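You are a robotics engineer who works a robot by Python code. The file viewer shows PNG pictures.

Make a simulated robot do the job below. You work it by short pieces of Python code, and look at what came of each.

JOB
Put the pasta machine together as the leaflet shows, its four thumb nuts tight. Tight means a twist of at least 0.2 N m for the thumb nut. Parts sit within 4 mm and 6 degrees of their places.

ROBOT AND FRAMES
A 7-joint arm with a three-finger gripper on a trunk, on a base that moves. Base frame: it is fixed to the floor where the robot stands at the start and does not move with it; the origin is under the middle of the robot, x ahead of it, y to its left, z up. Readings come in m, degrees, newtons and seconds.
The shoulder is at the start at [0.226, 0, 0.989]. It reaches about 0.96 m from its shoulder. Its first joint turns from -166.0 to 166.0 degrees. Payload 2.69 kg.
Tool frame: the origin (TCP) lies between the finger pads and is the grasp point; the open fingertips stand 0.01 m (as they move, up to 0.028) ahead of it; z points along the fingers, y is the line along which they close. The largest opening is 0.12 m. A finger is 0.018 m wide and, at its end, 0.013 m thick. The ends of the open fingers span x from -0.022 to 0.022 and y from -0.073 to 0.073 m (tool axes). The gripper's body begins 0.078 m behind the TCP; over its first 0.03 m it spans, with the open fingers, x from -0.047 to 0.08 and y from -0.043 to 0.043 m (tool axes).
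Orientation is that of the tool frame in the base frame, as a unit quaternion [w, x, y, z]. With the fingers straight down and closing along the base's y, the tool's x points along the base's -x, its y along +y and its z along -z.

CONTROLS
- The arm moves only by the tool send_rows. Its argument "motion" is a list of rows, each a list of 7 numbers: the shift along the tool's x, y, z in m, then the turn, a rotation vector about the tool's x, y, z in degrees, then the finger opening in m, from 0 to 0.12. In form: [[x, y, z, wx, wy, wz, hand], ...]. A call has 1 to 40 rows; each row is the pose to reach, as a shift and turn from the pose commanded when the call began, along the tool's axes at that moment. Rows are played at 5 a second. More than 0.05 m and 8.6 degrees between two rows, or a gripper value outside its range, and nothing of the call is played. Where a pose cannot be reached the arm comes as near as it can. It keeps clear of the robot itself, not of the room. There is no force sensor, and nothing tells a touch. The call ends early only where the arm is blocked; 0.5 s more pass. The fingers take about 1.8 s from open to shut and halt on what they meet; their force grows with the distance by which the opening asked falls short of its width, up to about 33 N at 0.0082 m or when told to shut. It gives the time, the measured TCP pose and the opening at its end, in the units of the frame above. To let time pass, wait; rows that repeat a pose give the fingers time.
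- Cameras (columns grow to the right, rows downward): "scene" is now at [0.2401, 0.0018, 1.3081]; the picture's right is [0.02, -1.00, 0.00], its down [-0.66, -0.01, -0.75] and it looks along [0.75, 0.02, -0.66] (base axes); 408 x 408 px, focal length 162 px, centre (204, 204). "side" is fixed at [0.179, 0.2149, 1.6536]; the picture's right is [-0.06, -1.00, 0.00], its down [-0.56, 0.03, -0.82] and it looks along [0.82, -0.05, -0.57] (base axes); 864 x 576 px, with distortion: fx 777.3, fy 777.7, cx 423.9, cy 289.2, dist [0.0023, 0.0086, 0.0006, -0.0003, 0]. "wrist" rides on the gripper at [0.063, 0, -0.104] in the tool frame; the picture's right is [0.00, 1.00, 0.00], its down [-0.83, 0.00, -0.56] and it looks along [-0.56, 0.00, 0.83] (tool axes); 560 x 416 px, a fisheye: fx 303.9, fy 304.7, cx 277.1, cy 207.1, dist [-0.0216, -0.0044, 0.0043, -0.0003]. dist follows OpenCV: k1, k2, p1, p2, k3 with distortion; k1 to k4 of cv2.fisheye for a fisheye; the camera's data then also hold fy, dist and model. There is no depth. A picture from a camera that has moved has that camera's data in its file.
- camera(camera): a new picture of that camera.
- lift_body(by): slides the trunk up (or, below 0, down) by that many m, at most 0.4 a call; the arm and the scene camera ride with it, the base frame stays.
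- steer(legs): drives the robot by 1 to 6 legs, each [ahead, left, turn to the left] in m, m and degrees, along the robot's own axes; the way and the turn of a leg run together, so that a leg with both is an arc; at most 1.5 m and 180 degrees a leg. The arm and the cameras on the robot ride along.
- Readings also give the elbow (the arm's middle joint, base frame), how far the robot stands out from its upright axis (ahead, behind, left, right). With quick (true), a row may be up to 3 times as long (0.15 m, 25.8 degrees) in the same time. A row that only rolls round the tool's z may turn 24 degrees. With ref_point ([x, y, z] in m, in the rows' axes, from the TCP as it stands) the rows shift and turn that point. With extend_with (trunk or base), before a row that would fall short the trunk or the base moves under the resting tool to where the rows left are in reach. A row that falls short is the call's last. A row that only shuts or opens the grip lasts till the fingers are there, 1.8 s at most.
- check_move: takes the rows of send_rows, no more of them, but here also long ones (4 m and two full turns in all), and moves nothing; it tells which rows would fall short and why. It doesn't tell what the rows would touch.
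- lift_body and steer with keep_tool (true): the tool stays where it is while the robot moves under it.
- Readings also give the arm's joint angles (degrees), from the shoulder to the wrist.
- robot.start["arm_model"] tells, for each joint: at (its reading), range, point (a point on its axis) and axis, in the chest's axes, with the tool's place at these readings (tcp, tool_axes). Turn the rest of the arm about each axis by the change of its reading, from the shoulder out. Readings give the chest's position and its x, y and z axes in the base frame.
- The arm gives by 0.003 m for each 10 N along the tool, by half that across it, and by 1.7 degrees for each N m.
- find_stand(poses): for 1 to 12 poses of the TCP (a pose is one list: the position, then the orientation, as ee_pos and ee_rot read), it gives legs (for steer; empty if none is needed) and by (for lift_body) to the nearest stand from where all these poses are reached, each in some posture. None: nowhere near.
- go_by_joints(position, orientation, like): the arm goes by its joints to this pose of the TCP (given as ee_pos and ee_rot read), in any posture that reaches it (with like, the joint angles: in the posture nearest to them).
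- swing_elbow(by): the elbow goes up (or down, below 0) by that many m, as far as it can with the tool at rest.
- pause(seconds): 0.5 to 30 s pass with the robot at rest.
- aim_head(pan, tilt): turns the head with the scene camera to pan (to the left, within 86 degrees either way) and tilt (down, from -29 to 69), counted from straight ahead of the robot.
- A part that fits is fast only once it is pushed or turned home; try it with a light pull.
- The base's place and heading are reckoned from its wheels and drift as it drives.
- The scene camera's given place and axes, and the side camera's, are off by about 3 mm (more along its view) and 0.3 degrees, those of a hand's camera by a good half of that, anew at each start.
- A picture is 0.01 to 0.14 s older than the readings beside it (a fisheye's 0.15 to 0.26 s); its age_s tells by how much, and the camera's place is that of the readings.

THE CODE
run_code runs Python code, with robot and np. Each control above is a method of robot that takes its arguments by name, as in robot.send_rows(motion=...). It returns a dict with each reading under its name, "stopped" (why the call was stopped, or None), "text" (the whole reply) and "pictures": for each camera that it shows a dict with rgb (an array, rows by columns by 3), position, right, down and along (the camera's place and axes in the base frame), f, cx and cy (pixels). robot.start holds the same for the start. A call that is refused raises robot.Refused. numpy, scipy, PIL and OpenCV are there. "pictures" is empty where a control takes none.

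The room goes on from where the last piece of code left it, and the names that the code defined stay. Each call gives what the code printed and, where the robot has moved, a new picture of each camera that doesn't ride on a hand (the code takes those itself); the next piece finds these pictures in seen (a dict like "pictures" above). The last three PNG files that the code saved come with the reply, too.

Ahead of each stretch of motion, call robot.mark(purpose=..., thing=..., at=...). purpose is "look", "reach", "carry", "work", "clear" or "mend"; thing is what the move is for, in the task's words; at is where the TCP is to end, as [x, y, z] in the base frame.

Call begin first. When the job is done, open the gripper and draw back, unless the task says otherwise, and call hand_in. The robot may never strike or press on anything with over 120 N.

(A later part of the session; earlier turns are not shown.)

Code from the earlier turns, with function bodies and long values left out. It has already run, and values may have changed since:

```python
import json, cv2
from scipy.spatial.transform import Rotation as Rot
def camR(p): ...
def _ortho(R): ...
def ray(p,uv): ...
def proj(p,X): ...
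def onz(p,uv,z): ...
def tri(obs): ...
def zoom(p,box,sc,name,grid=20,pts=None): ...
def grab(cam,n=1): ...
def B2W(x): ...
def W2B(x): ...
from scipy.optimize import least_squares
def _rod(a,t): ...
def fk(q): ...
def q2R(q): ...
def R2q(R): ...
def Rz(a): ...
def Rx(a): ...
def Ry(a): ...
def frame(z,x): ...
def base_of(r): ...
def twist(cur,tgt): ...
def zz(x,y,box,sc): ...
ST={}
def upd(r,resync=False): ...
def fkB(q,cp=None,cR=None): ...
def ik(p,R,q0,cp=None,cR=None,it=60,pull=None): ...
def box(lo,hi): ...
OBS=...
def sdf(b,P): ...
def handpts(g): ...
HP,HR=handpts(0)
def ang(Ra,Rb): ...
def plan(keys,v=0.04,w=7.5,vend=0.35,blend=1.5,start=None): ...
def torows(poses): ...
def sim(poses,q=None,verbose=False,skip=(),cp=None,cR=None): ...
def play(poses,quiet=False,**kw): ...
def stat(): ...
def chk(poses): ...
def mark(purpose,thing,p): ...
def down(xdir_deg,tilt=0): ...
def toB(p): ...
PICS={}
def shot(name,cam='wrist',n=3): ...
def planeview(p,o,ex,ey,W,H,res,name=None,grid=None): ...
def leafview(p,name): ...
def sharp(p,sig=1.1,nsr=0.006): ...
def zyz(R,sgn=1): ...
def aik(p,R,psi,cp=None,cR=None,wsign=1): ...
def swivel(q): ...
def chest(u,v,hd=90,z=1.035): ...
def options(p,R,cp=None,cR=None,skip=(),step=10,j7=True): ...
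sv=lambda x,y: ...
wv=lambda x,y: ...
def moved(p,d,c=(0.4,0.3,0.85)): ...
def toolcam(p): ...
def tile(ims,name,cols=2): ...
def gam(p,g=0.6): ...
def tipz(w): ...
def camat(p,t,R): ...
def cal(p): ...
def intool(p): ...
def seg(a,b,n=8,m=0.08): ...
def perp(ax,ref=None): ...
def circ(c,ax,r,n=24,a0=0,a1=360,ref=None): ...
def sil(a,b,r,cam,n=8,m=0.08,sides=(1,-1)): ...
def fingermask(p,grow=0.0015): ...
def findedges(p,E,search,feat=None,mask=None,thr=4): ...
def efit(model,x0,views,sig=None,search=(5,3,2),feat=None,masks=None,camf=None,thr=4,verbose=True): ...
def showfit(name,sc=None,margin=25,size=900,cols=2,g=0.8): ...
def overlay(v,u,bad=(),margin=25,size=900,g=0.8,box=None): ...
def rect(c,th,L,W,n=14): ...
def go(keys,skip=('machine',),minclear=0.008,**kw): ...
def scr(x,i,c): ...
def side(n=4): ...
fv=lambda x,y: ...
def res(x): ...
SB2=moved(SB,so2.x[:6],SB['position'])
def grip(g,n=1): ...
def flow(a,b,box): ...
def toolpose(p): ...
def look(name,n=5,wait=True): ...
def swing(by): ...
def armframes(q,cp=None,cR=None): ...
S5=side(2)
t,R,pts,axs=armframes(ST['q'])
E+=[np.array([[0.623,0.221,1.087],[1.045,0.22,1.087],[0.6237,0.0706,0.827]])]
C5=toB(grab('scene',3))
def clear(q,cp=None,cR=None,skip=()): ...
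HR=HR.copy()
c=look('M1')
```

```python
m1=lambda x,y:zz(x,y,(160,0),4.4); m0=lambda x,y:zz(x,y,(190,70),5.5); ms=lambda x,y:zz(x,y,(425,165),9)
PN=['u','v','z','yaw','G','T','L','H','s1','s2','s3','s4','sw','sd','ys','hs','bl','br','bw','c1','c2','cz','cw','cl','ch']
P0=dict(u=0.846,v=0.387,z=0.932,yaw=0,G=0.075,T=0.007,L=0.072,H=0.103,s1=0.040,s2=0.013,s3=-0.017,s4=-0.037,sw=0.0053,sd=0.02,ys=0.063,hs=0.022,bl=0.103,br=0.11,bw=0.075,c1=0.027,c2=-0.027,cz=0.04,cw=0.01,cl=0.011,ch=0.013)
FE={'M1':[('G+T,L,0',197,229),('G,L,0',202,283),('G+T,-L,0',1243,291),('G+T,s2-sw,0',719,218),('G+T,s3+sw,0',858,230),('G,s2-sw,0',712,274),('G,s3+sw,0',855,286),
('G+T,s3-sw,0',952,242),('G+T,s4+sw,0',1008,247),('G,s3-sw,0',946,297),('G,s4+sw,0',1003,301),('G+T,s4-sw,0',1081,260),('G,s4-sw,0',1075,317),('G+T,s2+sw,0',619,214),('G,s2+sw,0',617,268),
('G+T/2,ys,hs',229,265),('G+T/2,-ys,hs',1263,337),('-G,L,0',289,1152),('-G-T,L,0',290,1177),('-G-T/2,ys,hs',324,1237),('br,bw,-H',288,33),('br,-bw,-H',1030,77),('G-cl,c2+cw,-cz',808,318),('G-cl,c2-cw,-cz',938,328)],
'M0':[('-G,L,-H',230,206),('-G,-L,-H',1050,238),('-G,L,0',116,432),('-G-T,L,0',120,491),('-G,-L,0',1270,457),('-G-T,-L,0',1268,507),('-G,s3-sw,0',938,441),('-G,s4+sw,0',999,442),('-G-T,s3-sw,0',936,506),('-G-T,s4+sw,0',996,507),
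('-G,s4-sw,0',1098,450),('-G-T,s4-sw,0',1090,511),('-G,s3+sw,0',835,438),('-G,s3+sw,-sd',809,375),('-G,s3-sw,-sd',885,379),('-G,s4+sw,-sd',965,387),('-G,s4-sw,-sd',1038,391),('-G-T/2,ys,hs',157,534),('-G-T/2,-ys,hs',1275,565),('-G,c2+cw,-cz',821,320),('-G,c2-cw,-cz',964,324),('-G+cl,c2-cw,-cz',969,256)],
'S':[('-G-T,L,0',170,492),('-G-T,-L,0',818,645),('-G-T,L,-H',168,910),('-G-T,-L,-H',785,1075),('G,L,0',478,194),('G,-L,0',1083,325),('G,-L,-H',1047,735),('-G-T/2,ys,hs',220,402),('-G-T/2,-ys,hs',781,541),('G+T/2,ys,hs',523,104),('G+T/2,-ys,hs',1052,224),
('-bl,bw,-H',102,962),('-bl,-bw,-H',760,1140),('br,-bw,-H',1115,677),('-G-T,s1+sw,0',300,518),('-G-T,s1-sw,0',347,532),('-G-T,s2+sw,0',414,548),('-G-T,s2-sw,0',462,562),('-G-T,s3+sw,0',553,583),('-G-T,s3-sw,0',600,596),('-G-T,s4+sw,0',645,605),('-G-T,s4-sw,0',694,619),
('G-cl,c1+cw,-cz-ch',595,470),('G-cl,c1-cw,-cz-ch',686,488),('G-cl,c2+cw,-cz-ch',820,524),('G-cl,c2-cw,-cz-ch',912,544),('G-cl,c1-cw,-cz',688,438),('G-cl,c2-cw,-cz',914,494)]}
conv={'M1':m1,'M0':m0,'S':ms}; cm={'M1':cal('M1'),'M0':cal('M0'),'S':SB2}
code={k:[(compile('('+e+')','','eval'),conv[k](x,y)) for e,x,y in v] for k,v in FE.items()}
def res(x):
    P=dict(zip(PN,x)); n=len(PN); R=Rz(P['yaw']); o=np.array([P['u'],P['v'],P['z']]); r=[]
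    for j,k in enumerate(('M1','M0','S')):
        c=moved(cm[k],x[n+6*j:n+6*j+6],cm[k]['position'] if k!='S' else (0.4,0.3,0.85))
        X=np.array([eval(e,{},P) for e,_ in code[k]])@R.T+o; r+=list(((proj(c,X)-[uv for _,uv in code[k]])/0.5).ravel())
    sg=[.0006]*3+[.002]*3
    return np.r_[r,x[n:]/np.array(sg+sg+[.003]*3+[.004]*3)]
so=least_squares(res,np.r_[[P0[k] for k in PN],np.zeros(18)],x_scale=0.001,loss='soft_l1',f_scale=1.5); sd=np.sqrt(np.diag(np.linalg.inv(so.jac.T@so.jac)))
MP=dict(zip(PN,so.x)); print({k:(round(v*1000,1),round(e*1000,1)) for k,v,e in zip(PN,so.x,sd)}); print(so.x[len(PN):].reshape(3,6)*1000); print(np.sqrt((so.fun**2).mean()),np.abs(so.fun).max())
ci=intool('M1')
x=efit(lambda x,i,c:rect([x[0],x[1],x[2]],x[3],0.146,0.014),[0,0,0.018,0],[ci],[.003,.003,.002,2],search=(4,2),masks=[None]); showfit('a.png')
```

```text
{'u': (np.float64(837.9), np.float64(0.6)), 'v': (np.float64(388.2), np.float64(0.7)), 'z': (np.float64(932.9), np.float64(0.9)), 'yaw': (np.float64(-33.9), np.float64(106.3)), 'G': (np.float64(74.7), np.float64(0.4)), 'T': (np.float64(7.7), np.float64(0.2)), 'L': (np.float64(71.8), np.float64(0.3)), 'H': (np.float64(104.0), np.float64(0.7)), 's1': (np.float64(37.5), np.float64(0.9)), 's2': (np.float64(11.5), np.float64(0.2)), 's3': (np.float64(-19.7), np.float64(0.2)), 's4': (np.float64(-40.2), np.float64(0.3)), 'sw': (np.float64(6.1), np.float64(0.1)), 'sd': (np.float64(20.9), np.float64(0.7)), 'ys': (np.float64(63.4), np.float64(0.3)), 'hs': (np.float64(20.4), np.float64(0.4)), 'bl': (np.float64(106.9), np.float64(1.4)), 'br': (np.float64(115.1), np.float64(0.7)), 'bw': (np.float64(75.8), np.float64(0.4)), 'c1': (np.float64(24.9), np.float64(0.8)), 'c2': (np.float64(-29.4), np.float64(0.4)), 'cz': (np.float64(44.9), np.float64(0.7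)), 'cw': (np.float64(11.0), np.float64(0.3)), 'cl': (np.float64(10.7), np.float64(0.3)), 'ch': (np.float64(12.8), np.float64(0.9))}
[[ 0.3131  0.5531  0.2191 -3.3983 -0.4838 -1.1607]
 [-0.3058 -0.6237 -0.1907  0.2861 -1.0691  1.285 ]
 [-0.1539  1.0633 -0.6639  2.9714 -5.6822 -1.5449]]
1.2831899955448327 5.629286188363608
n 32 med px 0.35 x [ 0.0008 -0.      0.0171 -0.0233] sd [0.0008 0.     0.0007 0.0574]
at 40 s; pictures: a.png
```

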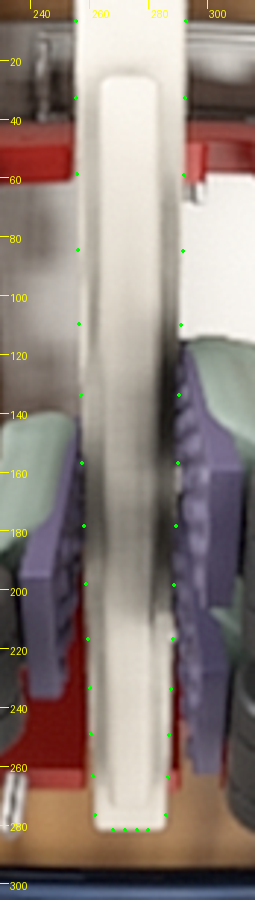

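```python
def hit_box(o,X,b):
    c,R,h=b; O=(o-c)@R; D=(X-o)@R; D=np.where(np.abs(D)<1e-12,1e-12,D); t1=(-h-O)/D;t2=(h-O)/D
    tn=np.minimum(t1,t2).max(1); tf=np.maximum(t1,t2).min(1); L=np.linalg.norm(X-o,axis=1)
    return (np.minimum(tf,1-0.0006/L)-np.maximum(tn,0))*L>0.0003
def hit_cyl(o,X,cy):
    a,b,r=cy; a=np.array(a,float);b=np.array(b,float); H=np.linalg.norm(b-a);d=(b-a)/H; O=o-a;D=X-o;L=np.linalg.norm(D,axis=1)
    Oz=O@d;Dz=D@d;Dz=np.where(np.abs(Dz)<1e-12,1e-12,Dz);Op=O-Oz*d;Dp=D-Dz[:,None]*d
    A=(Dp**2).sum(1)+1e-16;B=Dp@Op;C=Op@Op-(r-0.0002)**2;disc=B*B-A*C;sq=np.sqrt(np.maximum(disc,0))
    t1=-Oz/Dz;t2=(H-Oz)/Dz; tn=np.maximum((-B-sq)/A,np.minimum(t1,t2));tf=np.minimum((-B+sq)/A,np.maximum(t1,t2))
    return (disc>0)&((np.minimum(tf,1-0.0006/L)-np.maximum(tn,0))*L>0.0003)
def mpose(P): return np.array([P['u'],P['v'],P['z']]),Rz(P['yaw'])
def mach_edges(P,cam):
    G,T,L,H,sw,sd=[P[k] for k in ('G','T','L','H','sw','sd')]; E=[]
    ys=[L]+[P[k]+d for k in ('s1','s2','s3','s4') for d in (sw,-sw)]+[-L]
    for sx in (1,-1):
        xi,xo=sx*G,sx*(G+T)
        for j in range(0,10,2):
            n=5 if j in (0,8) else 3
            for x_ in (xi,xo): E.append(seg([x_,ys[j],0],[x_,ys[j+1],0],n,0.2))
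            for y_ in ys[j:j+2]: E.append(seg([xi,y_,0],[xo,y_,0],2,0.35))
        for x_ in (xi,xo):
            for y_ in (L,-L): E.append(seg([x_,y_,0],[x_,y_,-H],8,0.1))
        for sy in (1,-1):
            a=np.array([sx*(G+T/2),sy*P['ys'],0]); E.append(sil(a,a+[0,0,P['hs']],P['sr'],cam,3,0.3))
    E+=[seg([-P['bl'],y_,-H],[P['br'],y_,-H],16,0.04) for y_ in (P['bw'],-P['bw'])]+[seg([x_,P['bw'],-H],[x_,-P['bw'],-H],10,0.05) for x_ in (P['br'],-P['bl'])]
    return np.vstack(E)
INST={}   # installed parts, in the frame's axes: name -> ('box',lo,hi) or ('cyl',a,b,r)
def mach_solids(P):
    G,T,L,H,sw,sd=[P[k] for k in ('G','T','L','H','sw','sd')]; B=[];C=[]
    ys=[L]+[P[k]+d for k in ('s1','s2','s3','s4') for d in (sw,-sw)]+[-L]
    for x0 in (G,-G-T):
        B.append(box([x0,-L,-H],[x0+T,L,-sd]))
        for j in range(0,10,2): B.append(box([x0,ys[j+1],-sd],[x0+T,ys[j],0]))
        for sy in (1,-1): C.append(([x0+T/2,sy*P['ys'],0],[x0+T/2,sy*P['ys'],P['hs']],P['sr']+0.0001))
    for v in INST.values():
        for it in (v if isinstance(v,list) else [v]):
            if it[0]=='box': B.append(box(it[1],it[2]))
            else: C.append(it[1:])
    return B,C
def visible(X,cam,P):
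    B,C=mach_solids(P); h=np.zeros(len(X),bool)
    for b in B: h|=hit_box(cam,X,b)
    for c_ in C: h|=hit_cyl(cam,X,c_)
    return ~h
def heldmask(p,solids):
    c=intool(p); m=fingermask(p).astype(np.uint8)
    for it in solids:
        if it[0]=='box':
            lo,hi=np.array(it[1]),np.array(it[2]); ax=np.argmax(hi-lo); cuts=np.linspace(lo[ax],hi[ax],9); Ps=[]
            for a,b in zip(cuts[:-1],cuts[1:]):
                l,h=lo.copy(),hi.copy(); l[ax],h[ax]=a,b; Ps.append(np.array([[x,y,z] for x in (l[0],h[0]) for y in (l[1],h[1]) for z in (l[2],h[2])]))
        else:
            a,b=np.array(it[1],float),np.array(it[2],float); f=np.linspace(0,1,9); Ps=[np.vstack([circ(a+g*(b-a),b-a,it[3],16)[:,:3] for g in f[k:k+2]]) for k in range(8)]
        mm=np.zeros_like(m)
        for P_ in Ps: cv2.fillConvexPoly(mm,cv2.convexHull(np.round(proj(c,P_)).astype(np.int32)),1)
        m|=cv2.dilate(mm,np.ones((7,7),np.uint8))
    return m>0
def xf(E,o,R): return np.c_[E[:,:3]@R.T+o,E[:,3:]@R.T]
def fitmach(views,free,sig,held=(),camsig=None,search=(3,2,1.5),extra=None,P=None,verbose=True):
    P=dict(MP if P is None else P); o,R=mpose(P); nf=len(free)
    ed=lambda P,cam:(mach_edges(P,cam) if extra is None else np.vstack([mach_edges(P,cam),extra(P,cam)]))
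    vis=[]
    for v in views:
        cm_=R.T@(v['position']-o); vis.append(visible(ed(P,cm_)[:,:3],cm_,P))
    def model(x,i,cam):
        Q=dict(P); Q.update(zip(free,x[:nf])); o,R=mpose(Q); return xf(ed(Q,R.T@(cam-o))[vis[i]],o,R)
    x0=[P[k] for k in free]; camf=None; sig=list(sig)
    if camsig is not None:
        x0+=[0]*(6*len(views)); sig+=list(np.ravel(camsig)); camf=lambda x,i,v:moved(v,x[nf+6*i:nf+6*i+6],v['t'] if 't' in v else (0.84,0.39,0.9))
    x=efit(model,x0,views,sig,search,masks=[heldmask(v,held) if v.get('model')=='fisheye' else None for v in views],camf=camf,thr=6,verbose=verbose)
    P.update(zip(free,x[:nf])); return P,x[nf:].reshape(-1,6)
MP['sr']=0.003; MP['T']=0.008
HELD=[('box',[-0.073,-0.007,0.012],[0.074,0.007,0.027])]
fr=['u','v','z','yaw','G','T','L','H','s1','s2','s3','s4','sw','ys','sr','br','bl','bw']
MP2,dc=fitmach([cal('M0'),cal('M1'),SB2],fr,[.003,.003,.003,1]+[.001]*14,HELD,[[.0006]*3+[.002]*3]*2+[[.003]*3+[.005]*3])
print({k:round(float(MP2[k])*1000,1) for k in fr},dc*1000); showfit('a.png',size=650,cols=3,margin=10)
```

```text
n 343 med px 0.17 x [ 0.8376  0.3889  0.9341 -0.0301  0.0743  0.0081  0.0713  0.1049  0.0379  0.0118 -0.0198 -0.0405  0.0068  0.062   0.0024  0.1146  0.1084  0.0753 -0.0001
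 -0.0006 -0.0003 -0.0014  0.001  -0.0008  0.0001  0.0005  0.0001 -0.0021 -0.0005  0.0003  0.001   0.001   0.0022  0.     -0.0023 -0.0006] sd [0.0004 0.0005 0.0006 0.0888 0.0002 0.0001 0.0002 0.0004 0.0004 0.0002 0.0002 0.0002 0.0001 0.0002 0.0001 0.0003 0.0006 0.0002 0.0005 0.0004 0.0005 0.0014
 0.0017 0.0016 0.0005 0.0004 0.0005 0.0012 0.0014 0.0015 0.0023 0.001  0.0011 0.0018 0.0018 0.002 ]
{'u': 837.6, 'v': 388.9, 'z': 934.1, 'yaw': -30.1, 'G': 74.3, 'T': 8.1, 'L': 71.3, 'H': 104.9, 's1': 37.9, 's2': 11.8, 's3': -19.8, 's4': -40.5, 'sw': 6.8, 'ys': 62.0, 'sr': 2.4, 'br': 114.6, 'bl': 108.4, 'bw': 75.3} [[-0.108  -0.5642 -0.2723 -1.4215  0.955  -0.7664]
 [ 0.0815  0.4923  0.1352 -2.1112 -0.4571  0.2956]
 [ 0.9734  1.0082  2.2296  0.0451 -2.2879 -0.5942]]
at 40 s; pictures: a.png
```

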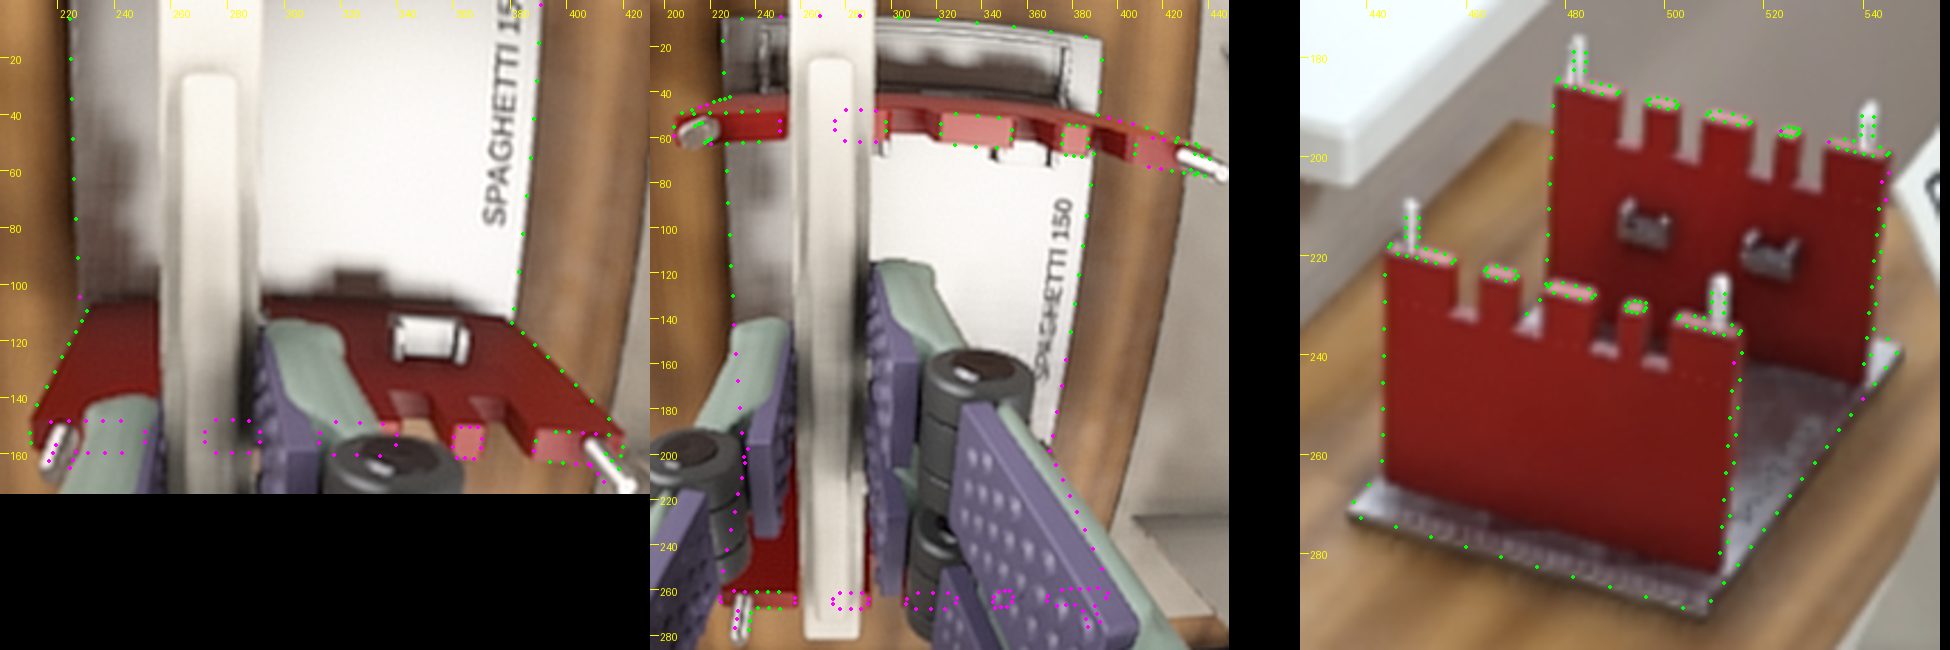

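```python
MP=dict(MP2); MP['ys']=0.0635; MP['sr']=0.003; MP['c1']=0.0248; MP['c2']=-0.0301; MP['cz']=0.046
_me=mach_edges
def mach_edges(P,cam):
    G,T,L,H,sw,sd=[P[k] for k in ('G','T','L','H','sw','sd')]; E=[]
    ys=[L]+[P[k]+d for k in ('s1','s2','s3','s4') for d in (sw,-sw)]+[-L]
    for sx in (1,-1):
        xi,xo=sx*G,sx*(G+T)
        for j in range(0,10,2):
            a,b=ys[j],ys[j+1]
            if j==0: a=0.058
            if j==8: b=-0.058
            for x_ in (xi,xo): E.append(seg([x_,a,0],[x_,b,0],4,0.2))
            for y_ in ys[j:j+2]: E.append(seg([xi,y_,0],[xo,y_,0],2,0.35))
        for x_ in (xi,xo):
            for y_ in (L,-L): E.append(seg([x_,y_,0],[x_,y_,-H],8,0.1))
    E+=[seg([-P['bl'],y_,-H],[P['br'],y_,-H],20,0.04) for y_ in (P['bw'],-P['bw'])]+[seg([x_,P['bw'],-H],[x_,-P['bw'],-H],10,0.05) for x_ in (P['br'],-P['bl'])]
    return np.vstack(E)
def locate(c,held=(),show='a.png',search=(4,2.5,1.5),ps=0.0015,rs=0.002,extra=None):
    """tool pose in the frame's axes from one hand picture (frame taken as fixed, the camera's pose corrected)"""
    _,d=fitmach([c],[],[],held,[[ps]*3+[rs]*3],search,extra=extra,verbose=False); d=d[0]
    t=c['t']+d[:3]; R=Rot.from_rotvec(d[3:]).as_matrix()@c['Rt']; o,Rm=mpose(MP)
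    M=efit.last[3][0]; print('locate: n',M[2].sum(),'corr mm',(d[:3]*1000).round(1),'deg',np.degrees(d[3:]).round(2),'tool in frame',(Rm.T@(t-o)).round(4))
    if show: showfit(show,margin=12,size=1000)
    return t,R
def M2B(x): o,R=mpose(MP); return o+R@np.array(x,float)
def B2M(x): o,R=mpose(MP); return R.T@(np.array(x,float)-o)
off=np.array([-0.0012,0.002,-0.0003]); Roff=Rot.from_rotvec([0.22,0,0.07],degrees=True).as_matrix()
tg=M2B([-0.0006,MP['c1'],0.034])
go([(tg-off,Roff.T@down(MP['yaw']),None)],v=0.025)
c=look('M2'); t,R=locate(c,HELD)
print(np.degrees(Rot.from_matrix(R@down(MP['yaw']).T).as_rotvec()))
```

```text
rows 5 clear (0.03, 'elbow-leaf', 0) | t 41.0 p [0.8378 0.4137 0.9694] err mm [-0.4  2.   1. ] deg [-0.03  0.05 -0.13] w 0.014 q [-13.4 110.   89.6  74.6  70.6  95.7  28. ] elbow [0.536 0.22  1.158] chest z 1.034
M2 tool [0.8387 0.4138 0.9692] vs cmd mm [0.5 2.  0.7] deg [ 0.15  0.05 -0.26] w 0.014
locate: n 56 corr mm [-1.1  0.9 -0.5] deg [-0.28  0.07 -0.04] tool in frame [0.     0.0257 0.0345]
[-0.3497  0.1237 -0.3713]
at 42 s; pictures: scene, side, a.png
```

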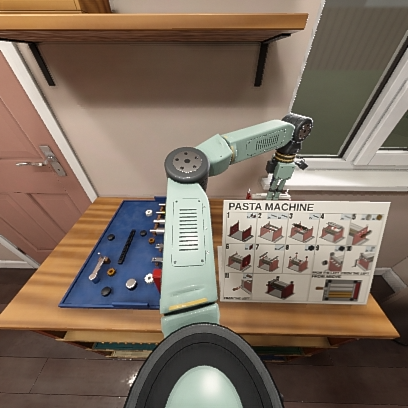

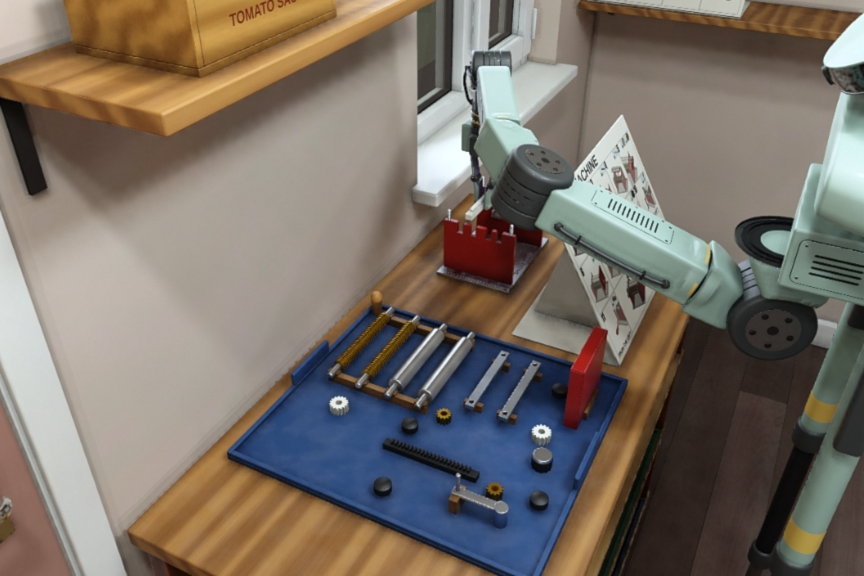

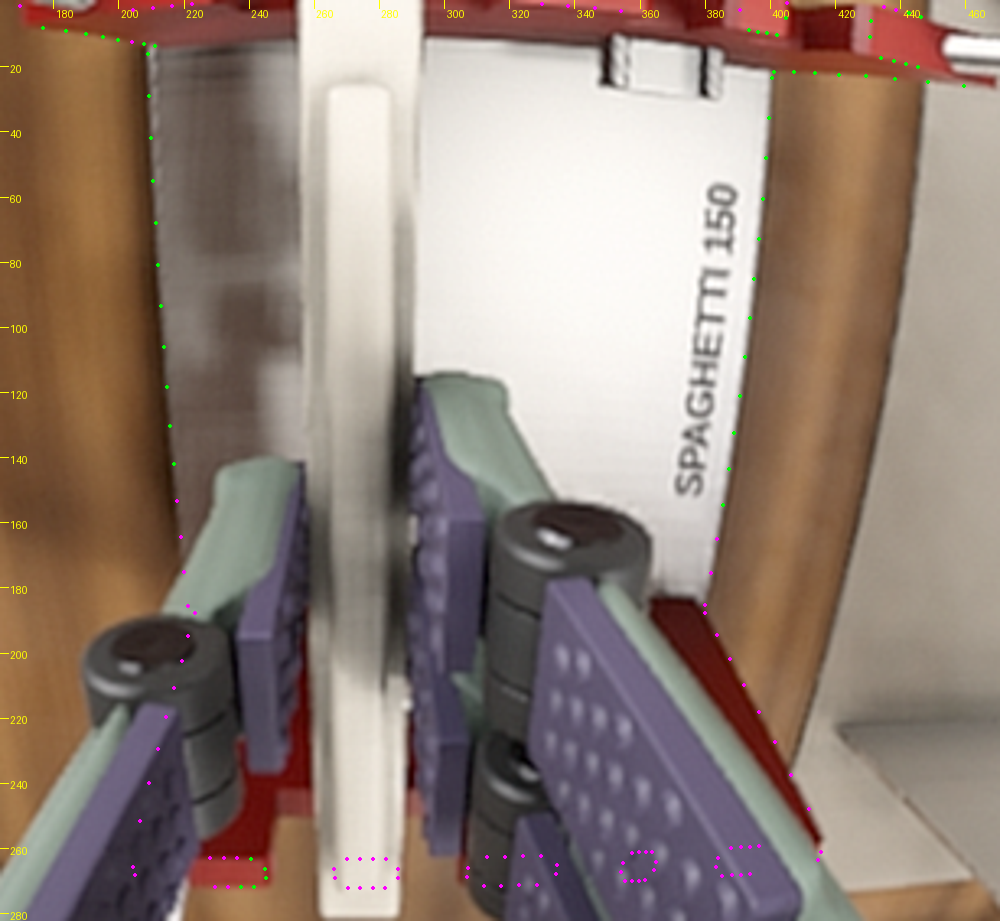

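```python
def rel(t,R,tg,Rg,gain=1.0,rgain=1.0):
    """command that takes the actual pose (t,R) to (tg,Rg)"""
    dR=Rot.from_rotvec(Rot.from_matrix(Rg@R.T).as_rotvec()*rgain).as_matrix()
    return ST['pc']+(np.array(tg)-t)*gain,dR@ST['Rc']
p1,R1=rel(t,R,M2B([-0.0006,MP['c1'],0.0325]),down(MP['yaw']),rgain=0.7)
p2=p1+[0,0,-0.045]
go([(p1,R1,None),(p2,R1,None)],v=0.012,blend=1.0)
c=look('M3'); t,R=locate(c,HELD)
print(np.degrees(Rot.from_matrix(R@down(MP['yaw']).T).as_rotvec()),clear(ST['q'],skip=('machine',)))
zoom(gam(sharp(c,1.0,0.015),0.8),(220,0,330,60),9,'b.png',10)
```

```text
rows 6 clear (0.029, 'fore-leaf', 5) | t 43.1 p [0.8377 0.4131 0.92  ] err mm [ 0.1  2.3 -1.4] deg [ 0.34  0.07 -0.03] w 0.014 q [-14.7 106.8  91.9  78.9  73.4  91.2  25.6] elbow [0.526 0.224 1.139] chest z 1.034
M3 tool [0.8378 0.4141 0.9206] vs cmd mm [ 0.2  3.3 -0.8] deg [0.32 0.21 0.  ] w 0.014
locate: n 43 corr mm [-1.2 -1.1  0.9] deg [-0.14  0.04  0.01] tool in frame [-0.001   0.024  -0.0127]
[0.2123 0.1612 0.1965] (0.029, 'fore-leaf')
at 44 s; pictures: scene, side, a.png, b.png
```

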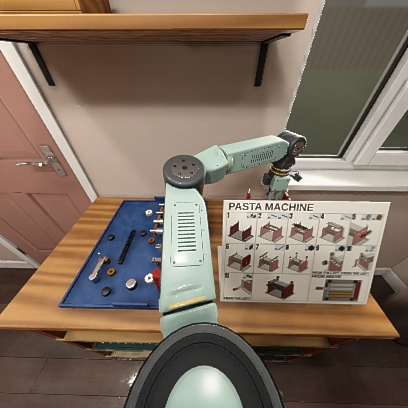

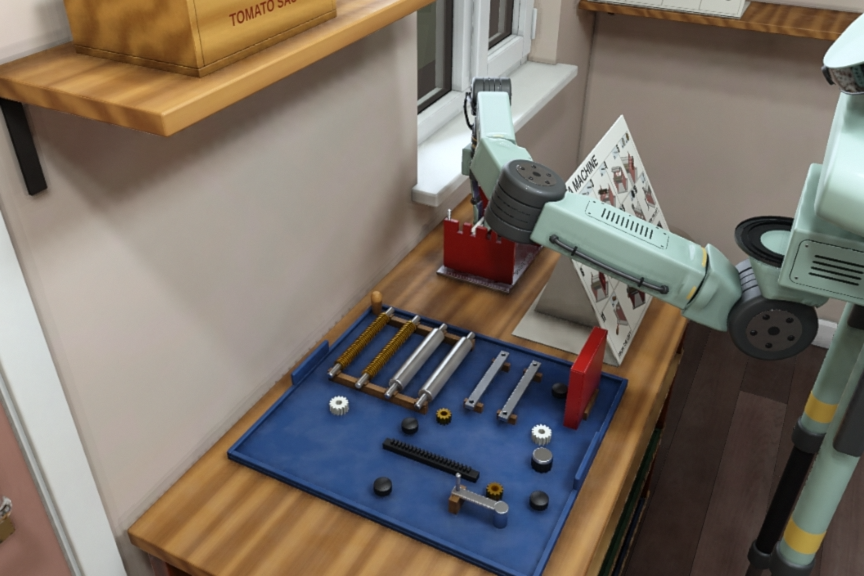

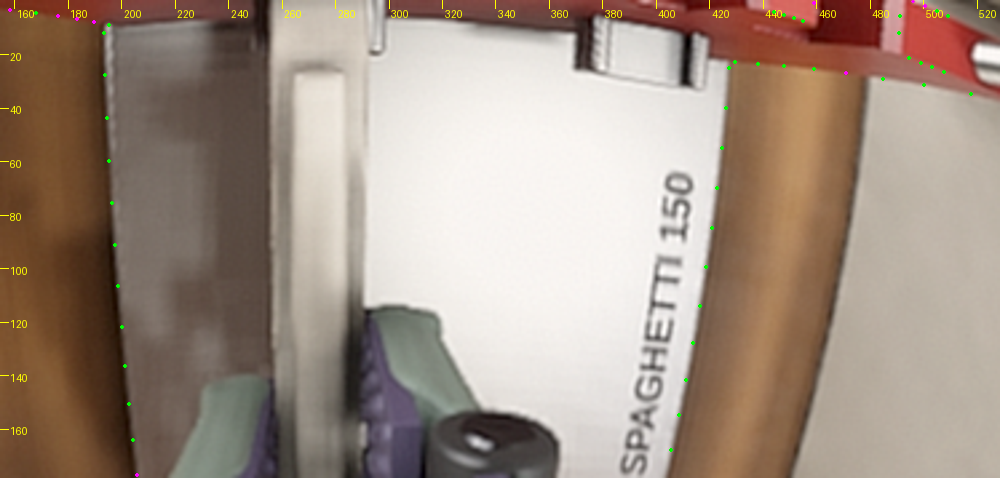

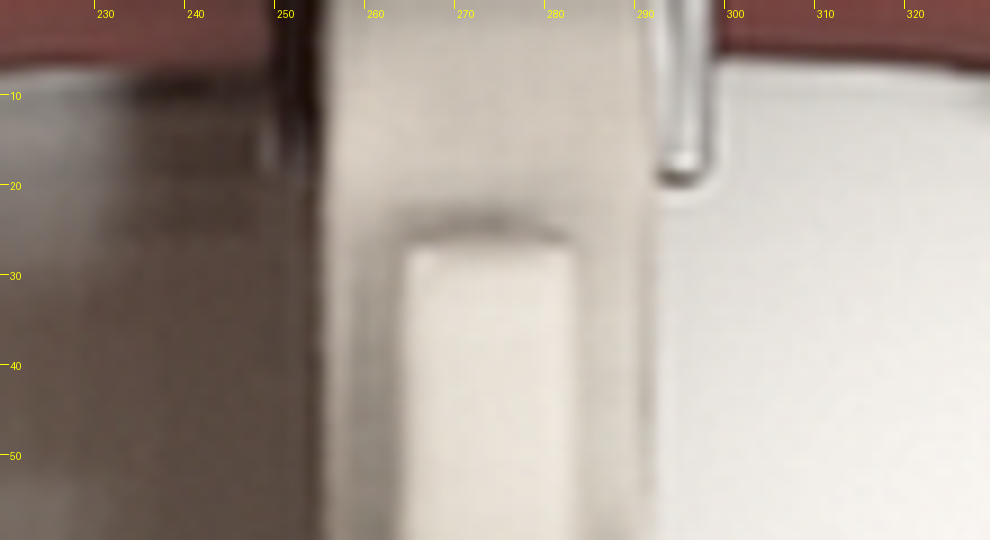

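```python
p1,R1=rel(t,R,M2B([-0.0007,0.0243,-0.028]),down(MP['yaw']),rgain=0.6)
go([(p1,R1,None)],v=0.005,blend=0.8)
c=look('M4'); t,R=locate(c,HELD)
print(np.degrees(Rot.from_matrix(R@down(MP['yaw']).T).as_rotvec()))
for b in ((258,15,290,40),(255,262,292,295)): print(flow(PICS['M3']['f32'],PICS['M4']['f32'],b))
```

```text
rows 5 clear (0.024, 'fore-leaf', 3) | t 44.7 p [0.8375 0.4123 0.9156] err mm [-0.4  1.2  9.5] deg [0.34 0.61 0.09] w 0.014 q [-14.3 106.4  92.5  78.7  73.8  91.1  25.6] elbow [0.529 0.224 1.133] chest z 1.035
M4 tool [0.8378 0.4125 0.9149] vs cmd mm [-0.1  1.4  8.8] deg [0.43 0.69 0.12] w 0.014
locate: n 44 corr mm [-0.9  0.3  0.7] deg [-0.11  0.01  0.02] tool in frame [-0.0007  0.0238 -0.0185]
[0.2166 0.5101 0.2157]
[-0.57 -0.6 ]
[-0.09  2.87]
at 45 s; pictures: scene, side, a.png
```

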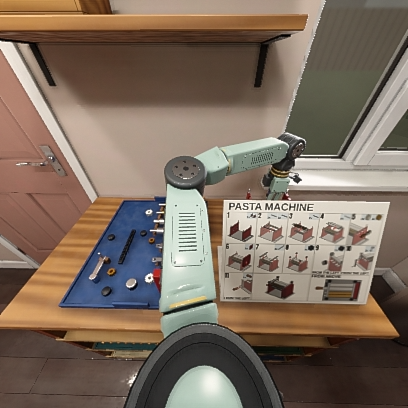

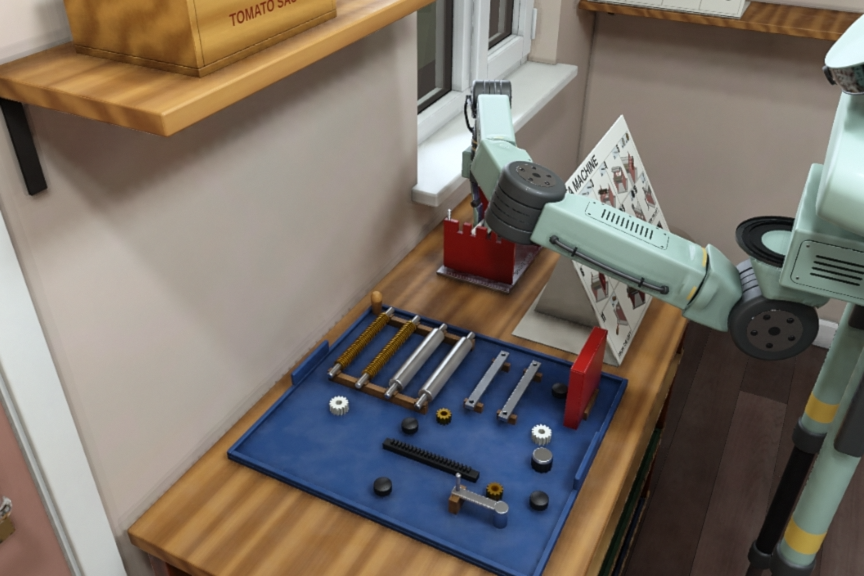

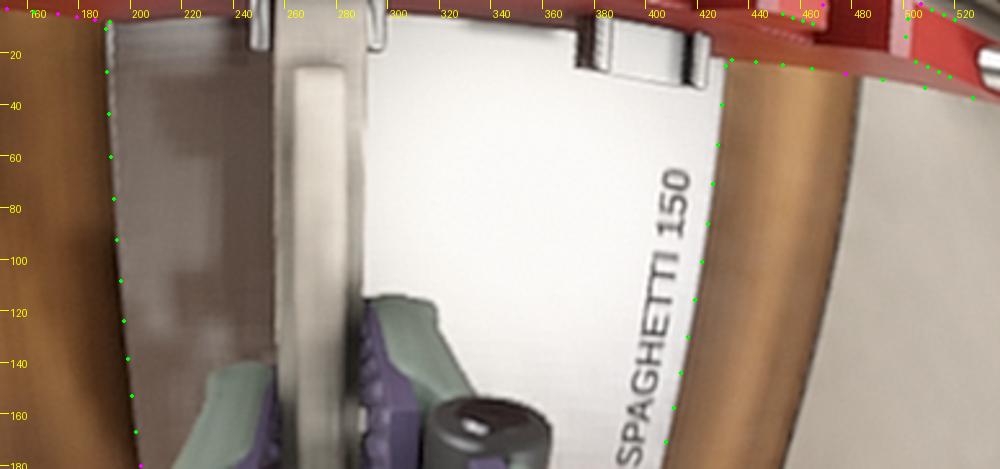

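```python
mark('mend','scraper',M2B([-0.0007,0.0245,-0.027]))
play([(ST['pc']+[0,0,0.005],ST['Rc'],0.0),(ST['pc']+[0,0,0.009],ST['Rc'],0.0)])
c=look('M5'); t,R=locate(c,HELD,show=None)
cc=camat(c,t,R)
pts=np.array([M2B([sx*x_,MP['c1']+y_,-0.046]) for sx in (1,-1) for x_ in (0.0743,0.064) for y_ in (-0.011,-0.008,0.008,0.011)])
tile([overlay(cc,proj(cc,pts),box=(235,240,315,315),size=800,g=0.7),overlay(cal('M3'),np.zeros((0,2)),box=(235,240,315,315),size=800,g=0.7),overlay(cc,proj(cc,pts),box=(235,0,315,50),size=800,g=0.7),overlay(cc,np.zeros((0,2)),box=(0,0,560,340),size=800)],'a.png')
print(np.degrees(Rot.from_matrix(R@down(MP['yaw']).T).as_rotvec()))
```

```text
t 45.9 p [0.8381 0.4127 0.9156] err mm [0.2 1.7 0.5] deg [ 0.05 -0.07  0.09] w 0.014 q [-14.7 106.4  92.1  78.9  73.4  91.   25.7] elbow [0.528 0.223 1.137] chest z 1.035
M5 tool [0.8379 0.4128 0.9158] vs cmd mm [-0.   1.7  0.7] deg [0.19 0.09 0.14] w 0.014
locate: n 45 corr mm [-1.   0.   0.6] deg [-0.09  0.   -0.01] tool in frame [-0.0007  0.0239 -0.0177]
[-0.0002 -0.0908  0.2023]
at 46 s; pictures: scene, side, a.png
```

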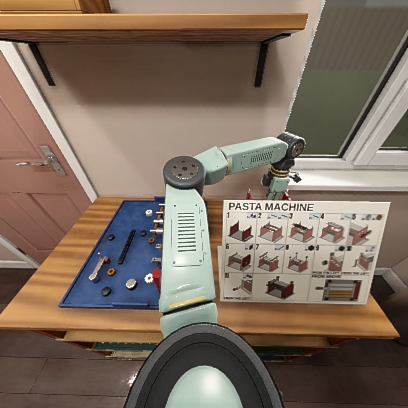

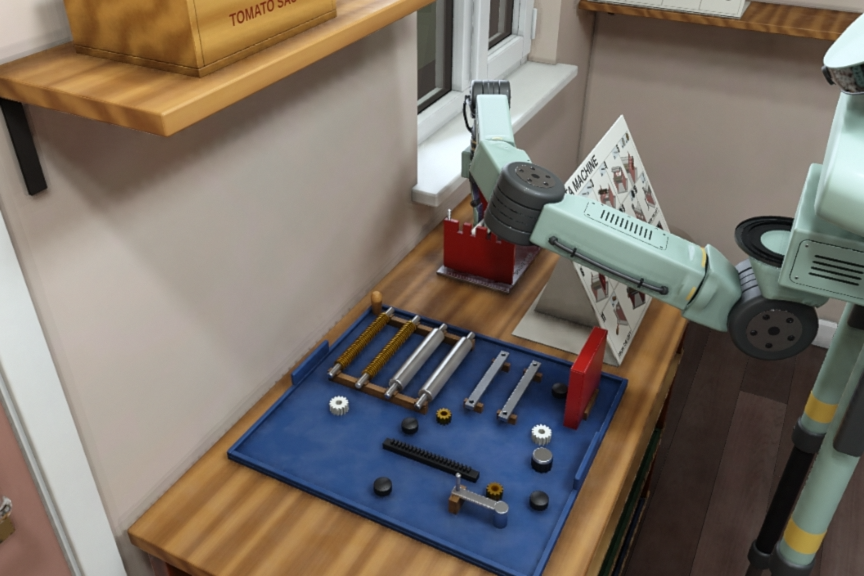

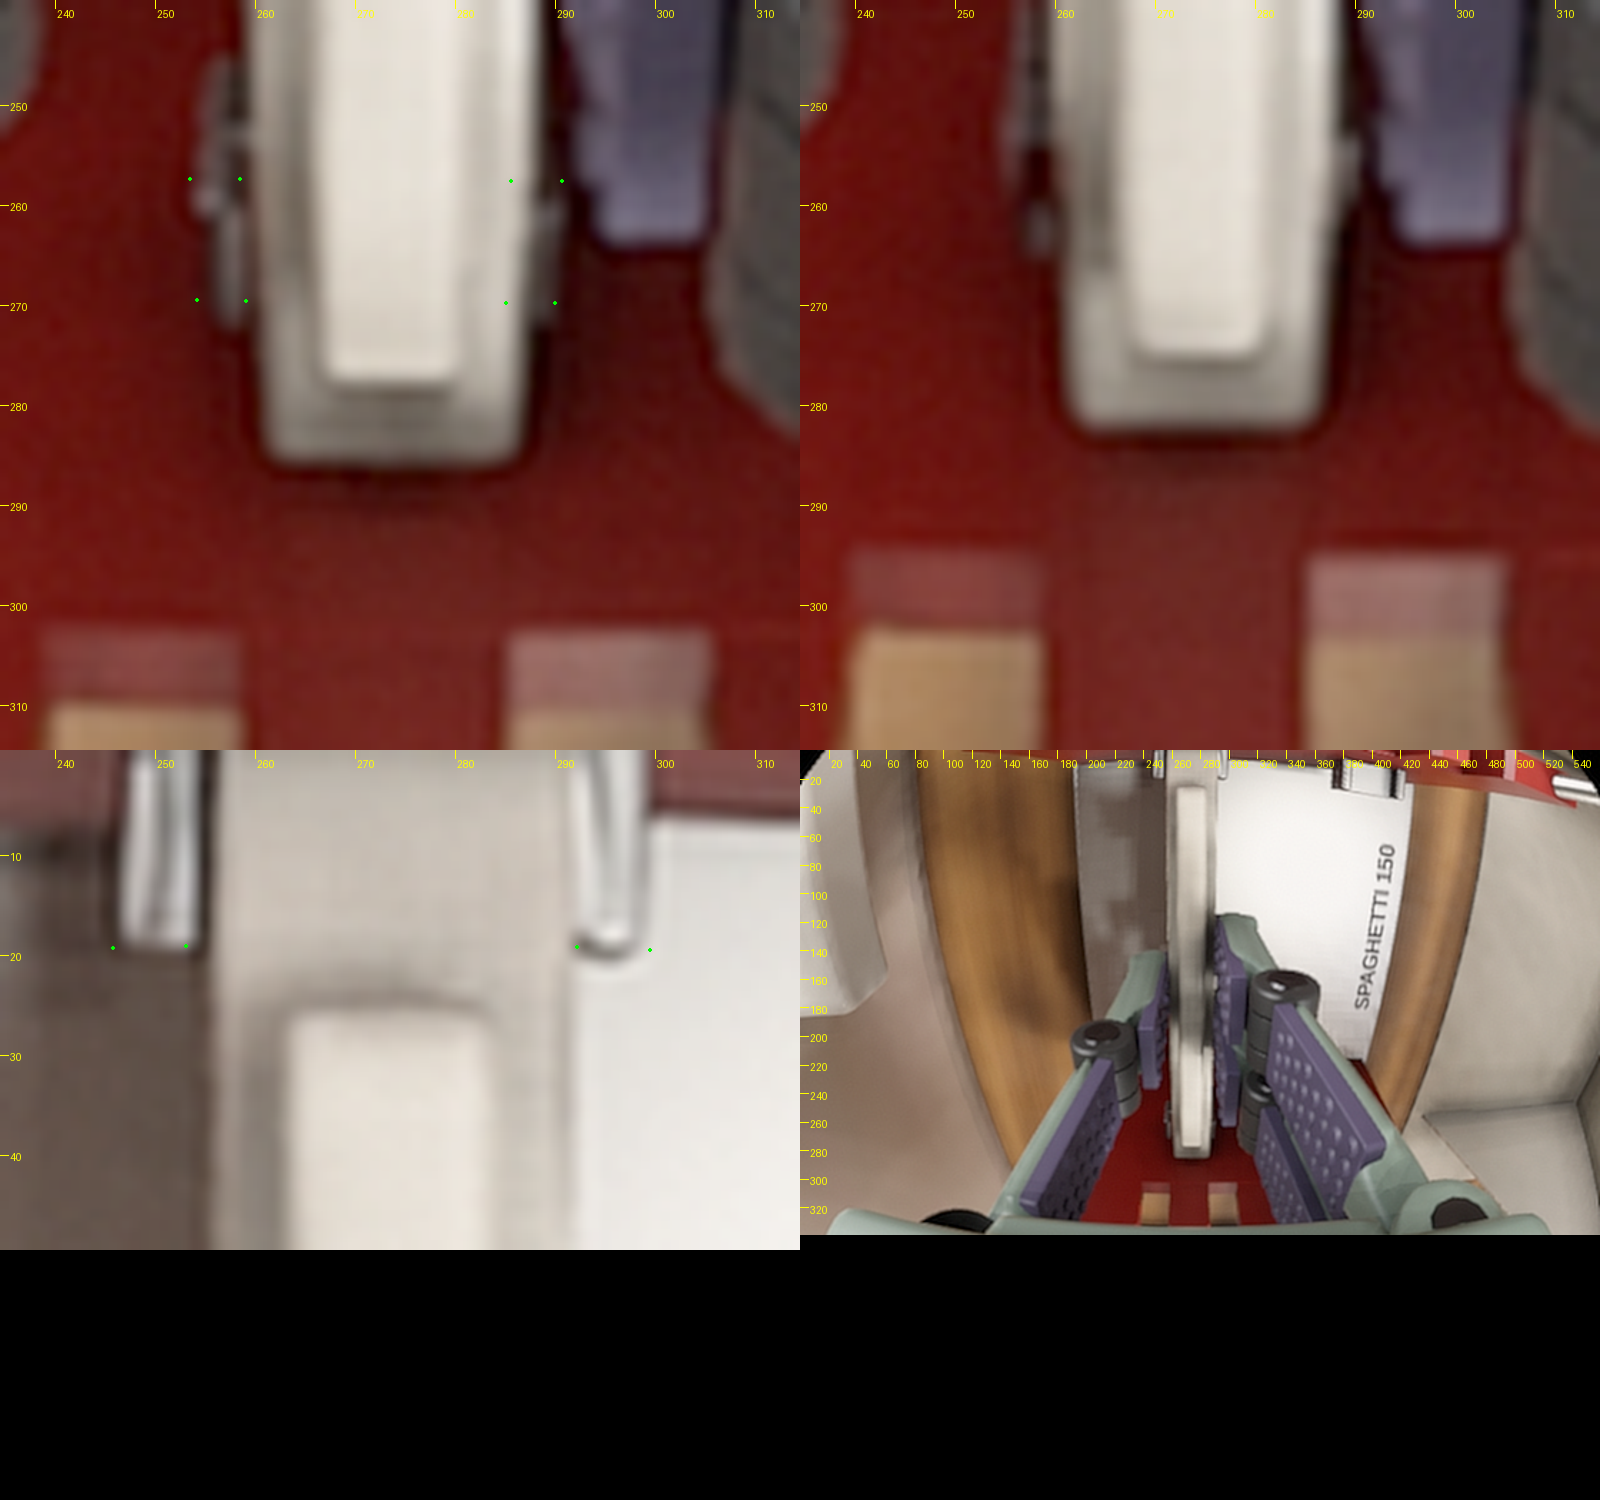

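```python
p1=ST['pc']+[0,0.0008,0.001]; R1=Rz(-0.33)@ST['Rc']
play([(p1,R1,0.0),(p1+[0,0,-0.001],R1,0.0),(p1+[0,0,-0.004],R1,0.0),(p1+[0,0,-0.007],R1,0.0),(p1+[0,0,-0.009],R1,0.0)])
c=look('M6'); t,R=locate(c,HELD,show=None); cc=camat(c,t,R)
tile([overlay(cc,proj(cc,pts),box=(235,240,315,315),size=700,g=0.7),overlay(cc,proj(cc,pts),box=(235,0,315,50),size=700,g=0.7)],'a.png')
print(np.degrees(Rot.from_matrix(R@down(MP['yaw']).T).as_rotvec()))
```

```text
t 47.8 p [0.8365 0.4122 0.9119] err mm [-1.4  0.3  4.8] deg [ 0.21 -1.09 -0.05] w 0.014 q [-15.3 105.7  91.9  79.5  73.7  89.9  26.2] elbow [0.525 0.226 1.131] chest z 1.036
M6 tool [0.8372 0.4134 0.9114] vs cmd mm [-0.6  1.5  4.3] deg [ 0.26 -0.91 -0.15] w 0.014
locate: n 41 corr mm [-0.6  0.2  0.5] deg [-0.11  0.    0.11] tool in frame [-0.001   0.0246 -0.0223]
[ 0.0448 -1.0951 -0.2968]
at 48 s; pictures: scene, side, a.png
```

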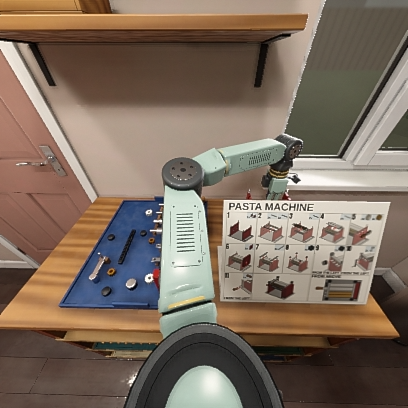

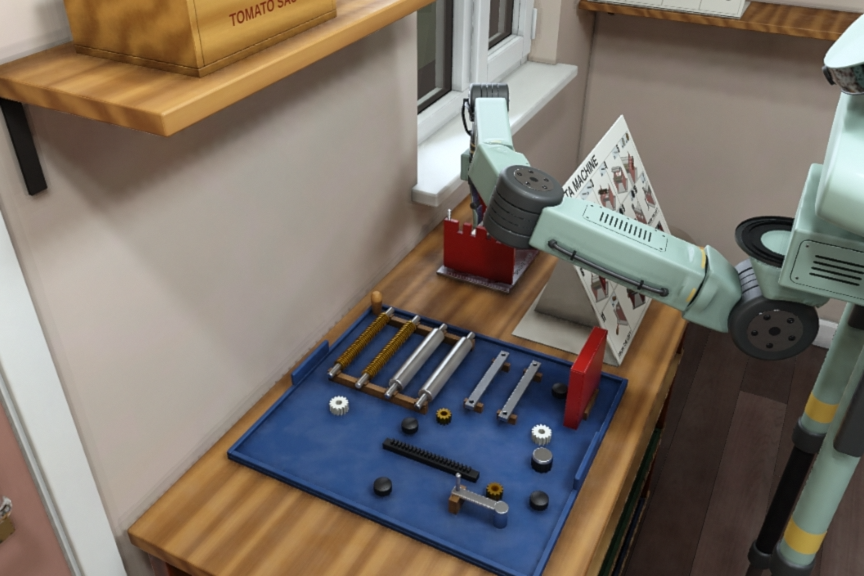

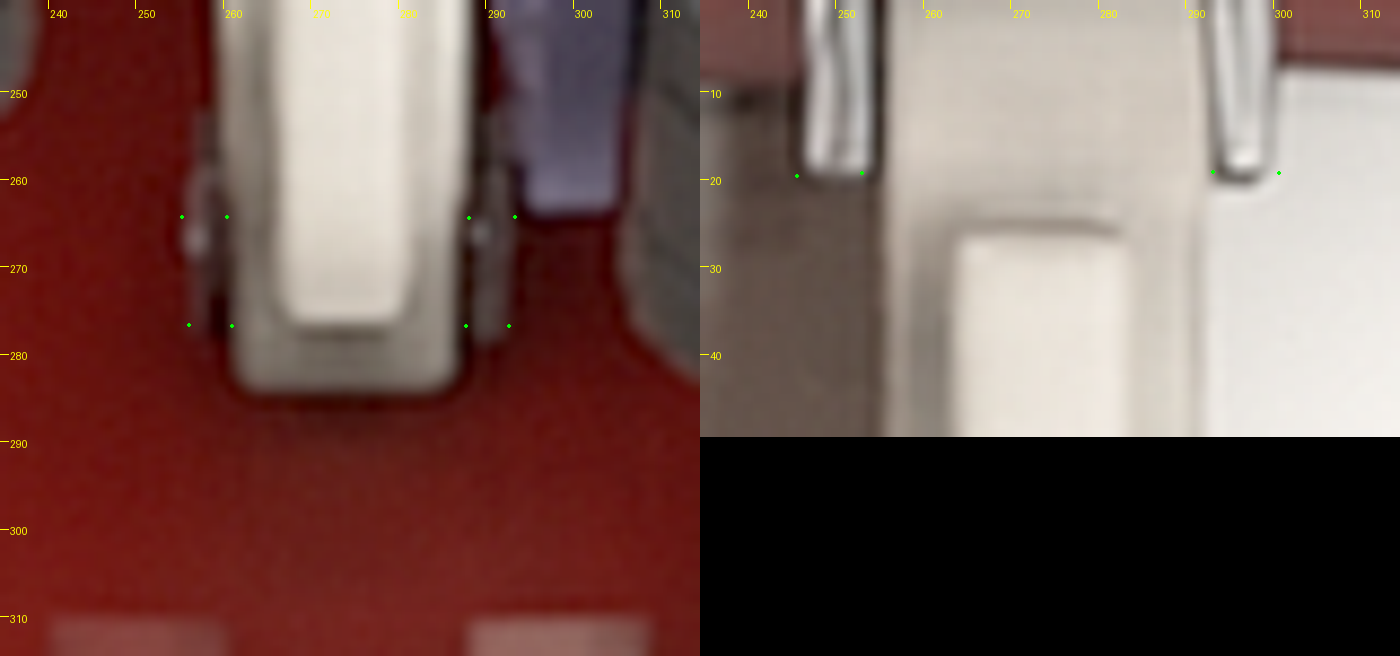

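```python
mark('clear','scraper',[0.8375,0.40,1.0])
p1=ST['pc']+[0,0,0.004]
play([(p1,ST['Rc'],0.012),(p1,ST['Rc'],0.032)],quiet=True)
go([([0.8375,0.412,0.95],None,0.034),([0.8375,0.40,1.0],None,0.034)],v=0.03)
c=look('M7',wait=False); zoom(gam(sharp(c,1.0,0.015),0.8),(160,0,480,300),3.6,'a.png',10)
S6=side(2); zoom(S6,(220,300,620,540),3.2,'b.png')
```

```text
rows 6 clear (0.026, 'fore-leaf', 0) | t 50.4 p [0.8375 0.4003 0.9993] err mm [-0.   0.3 -0.7] deg [ 0.16 -0.04 -0.05] w 0.0339 q [-14.2 112.4  87.3  75.5  68.8  97.7  26.9] elbow [0.534 0.211 1.173] chest z 1.035
M7 tool [0.8374 0.4009 0.9993] vs cmd mm [-0.1  0.9 -0.7] deg [ 0.28  0.14 -0.06] w 0.0339
at 50 s; pictures: scene, side, a.png, b.png
```

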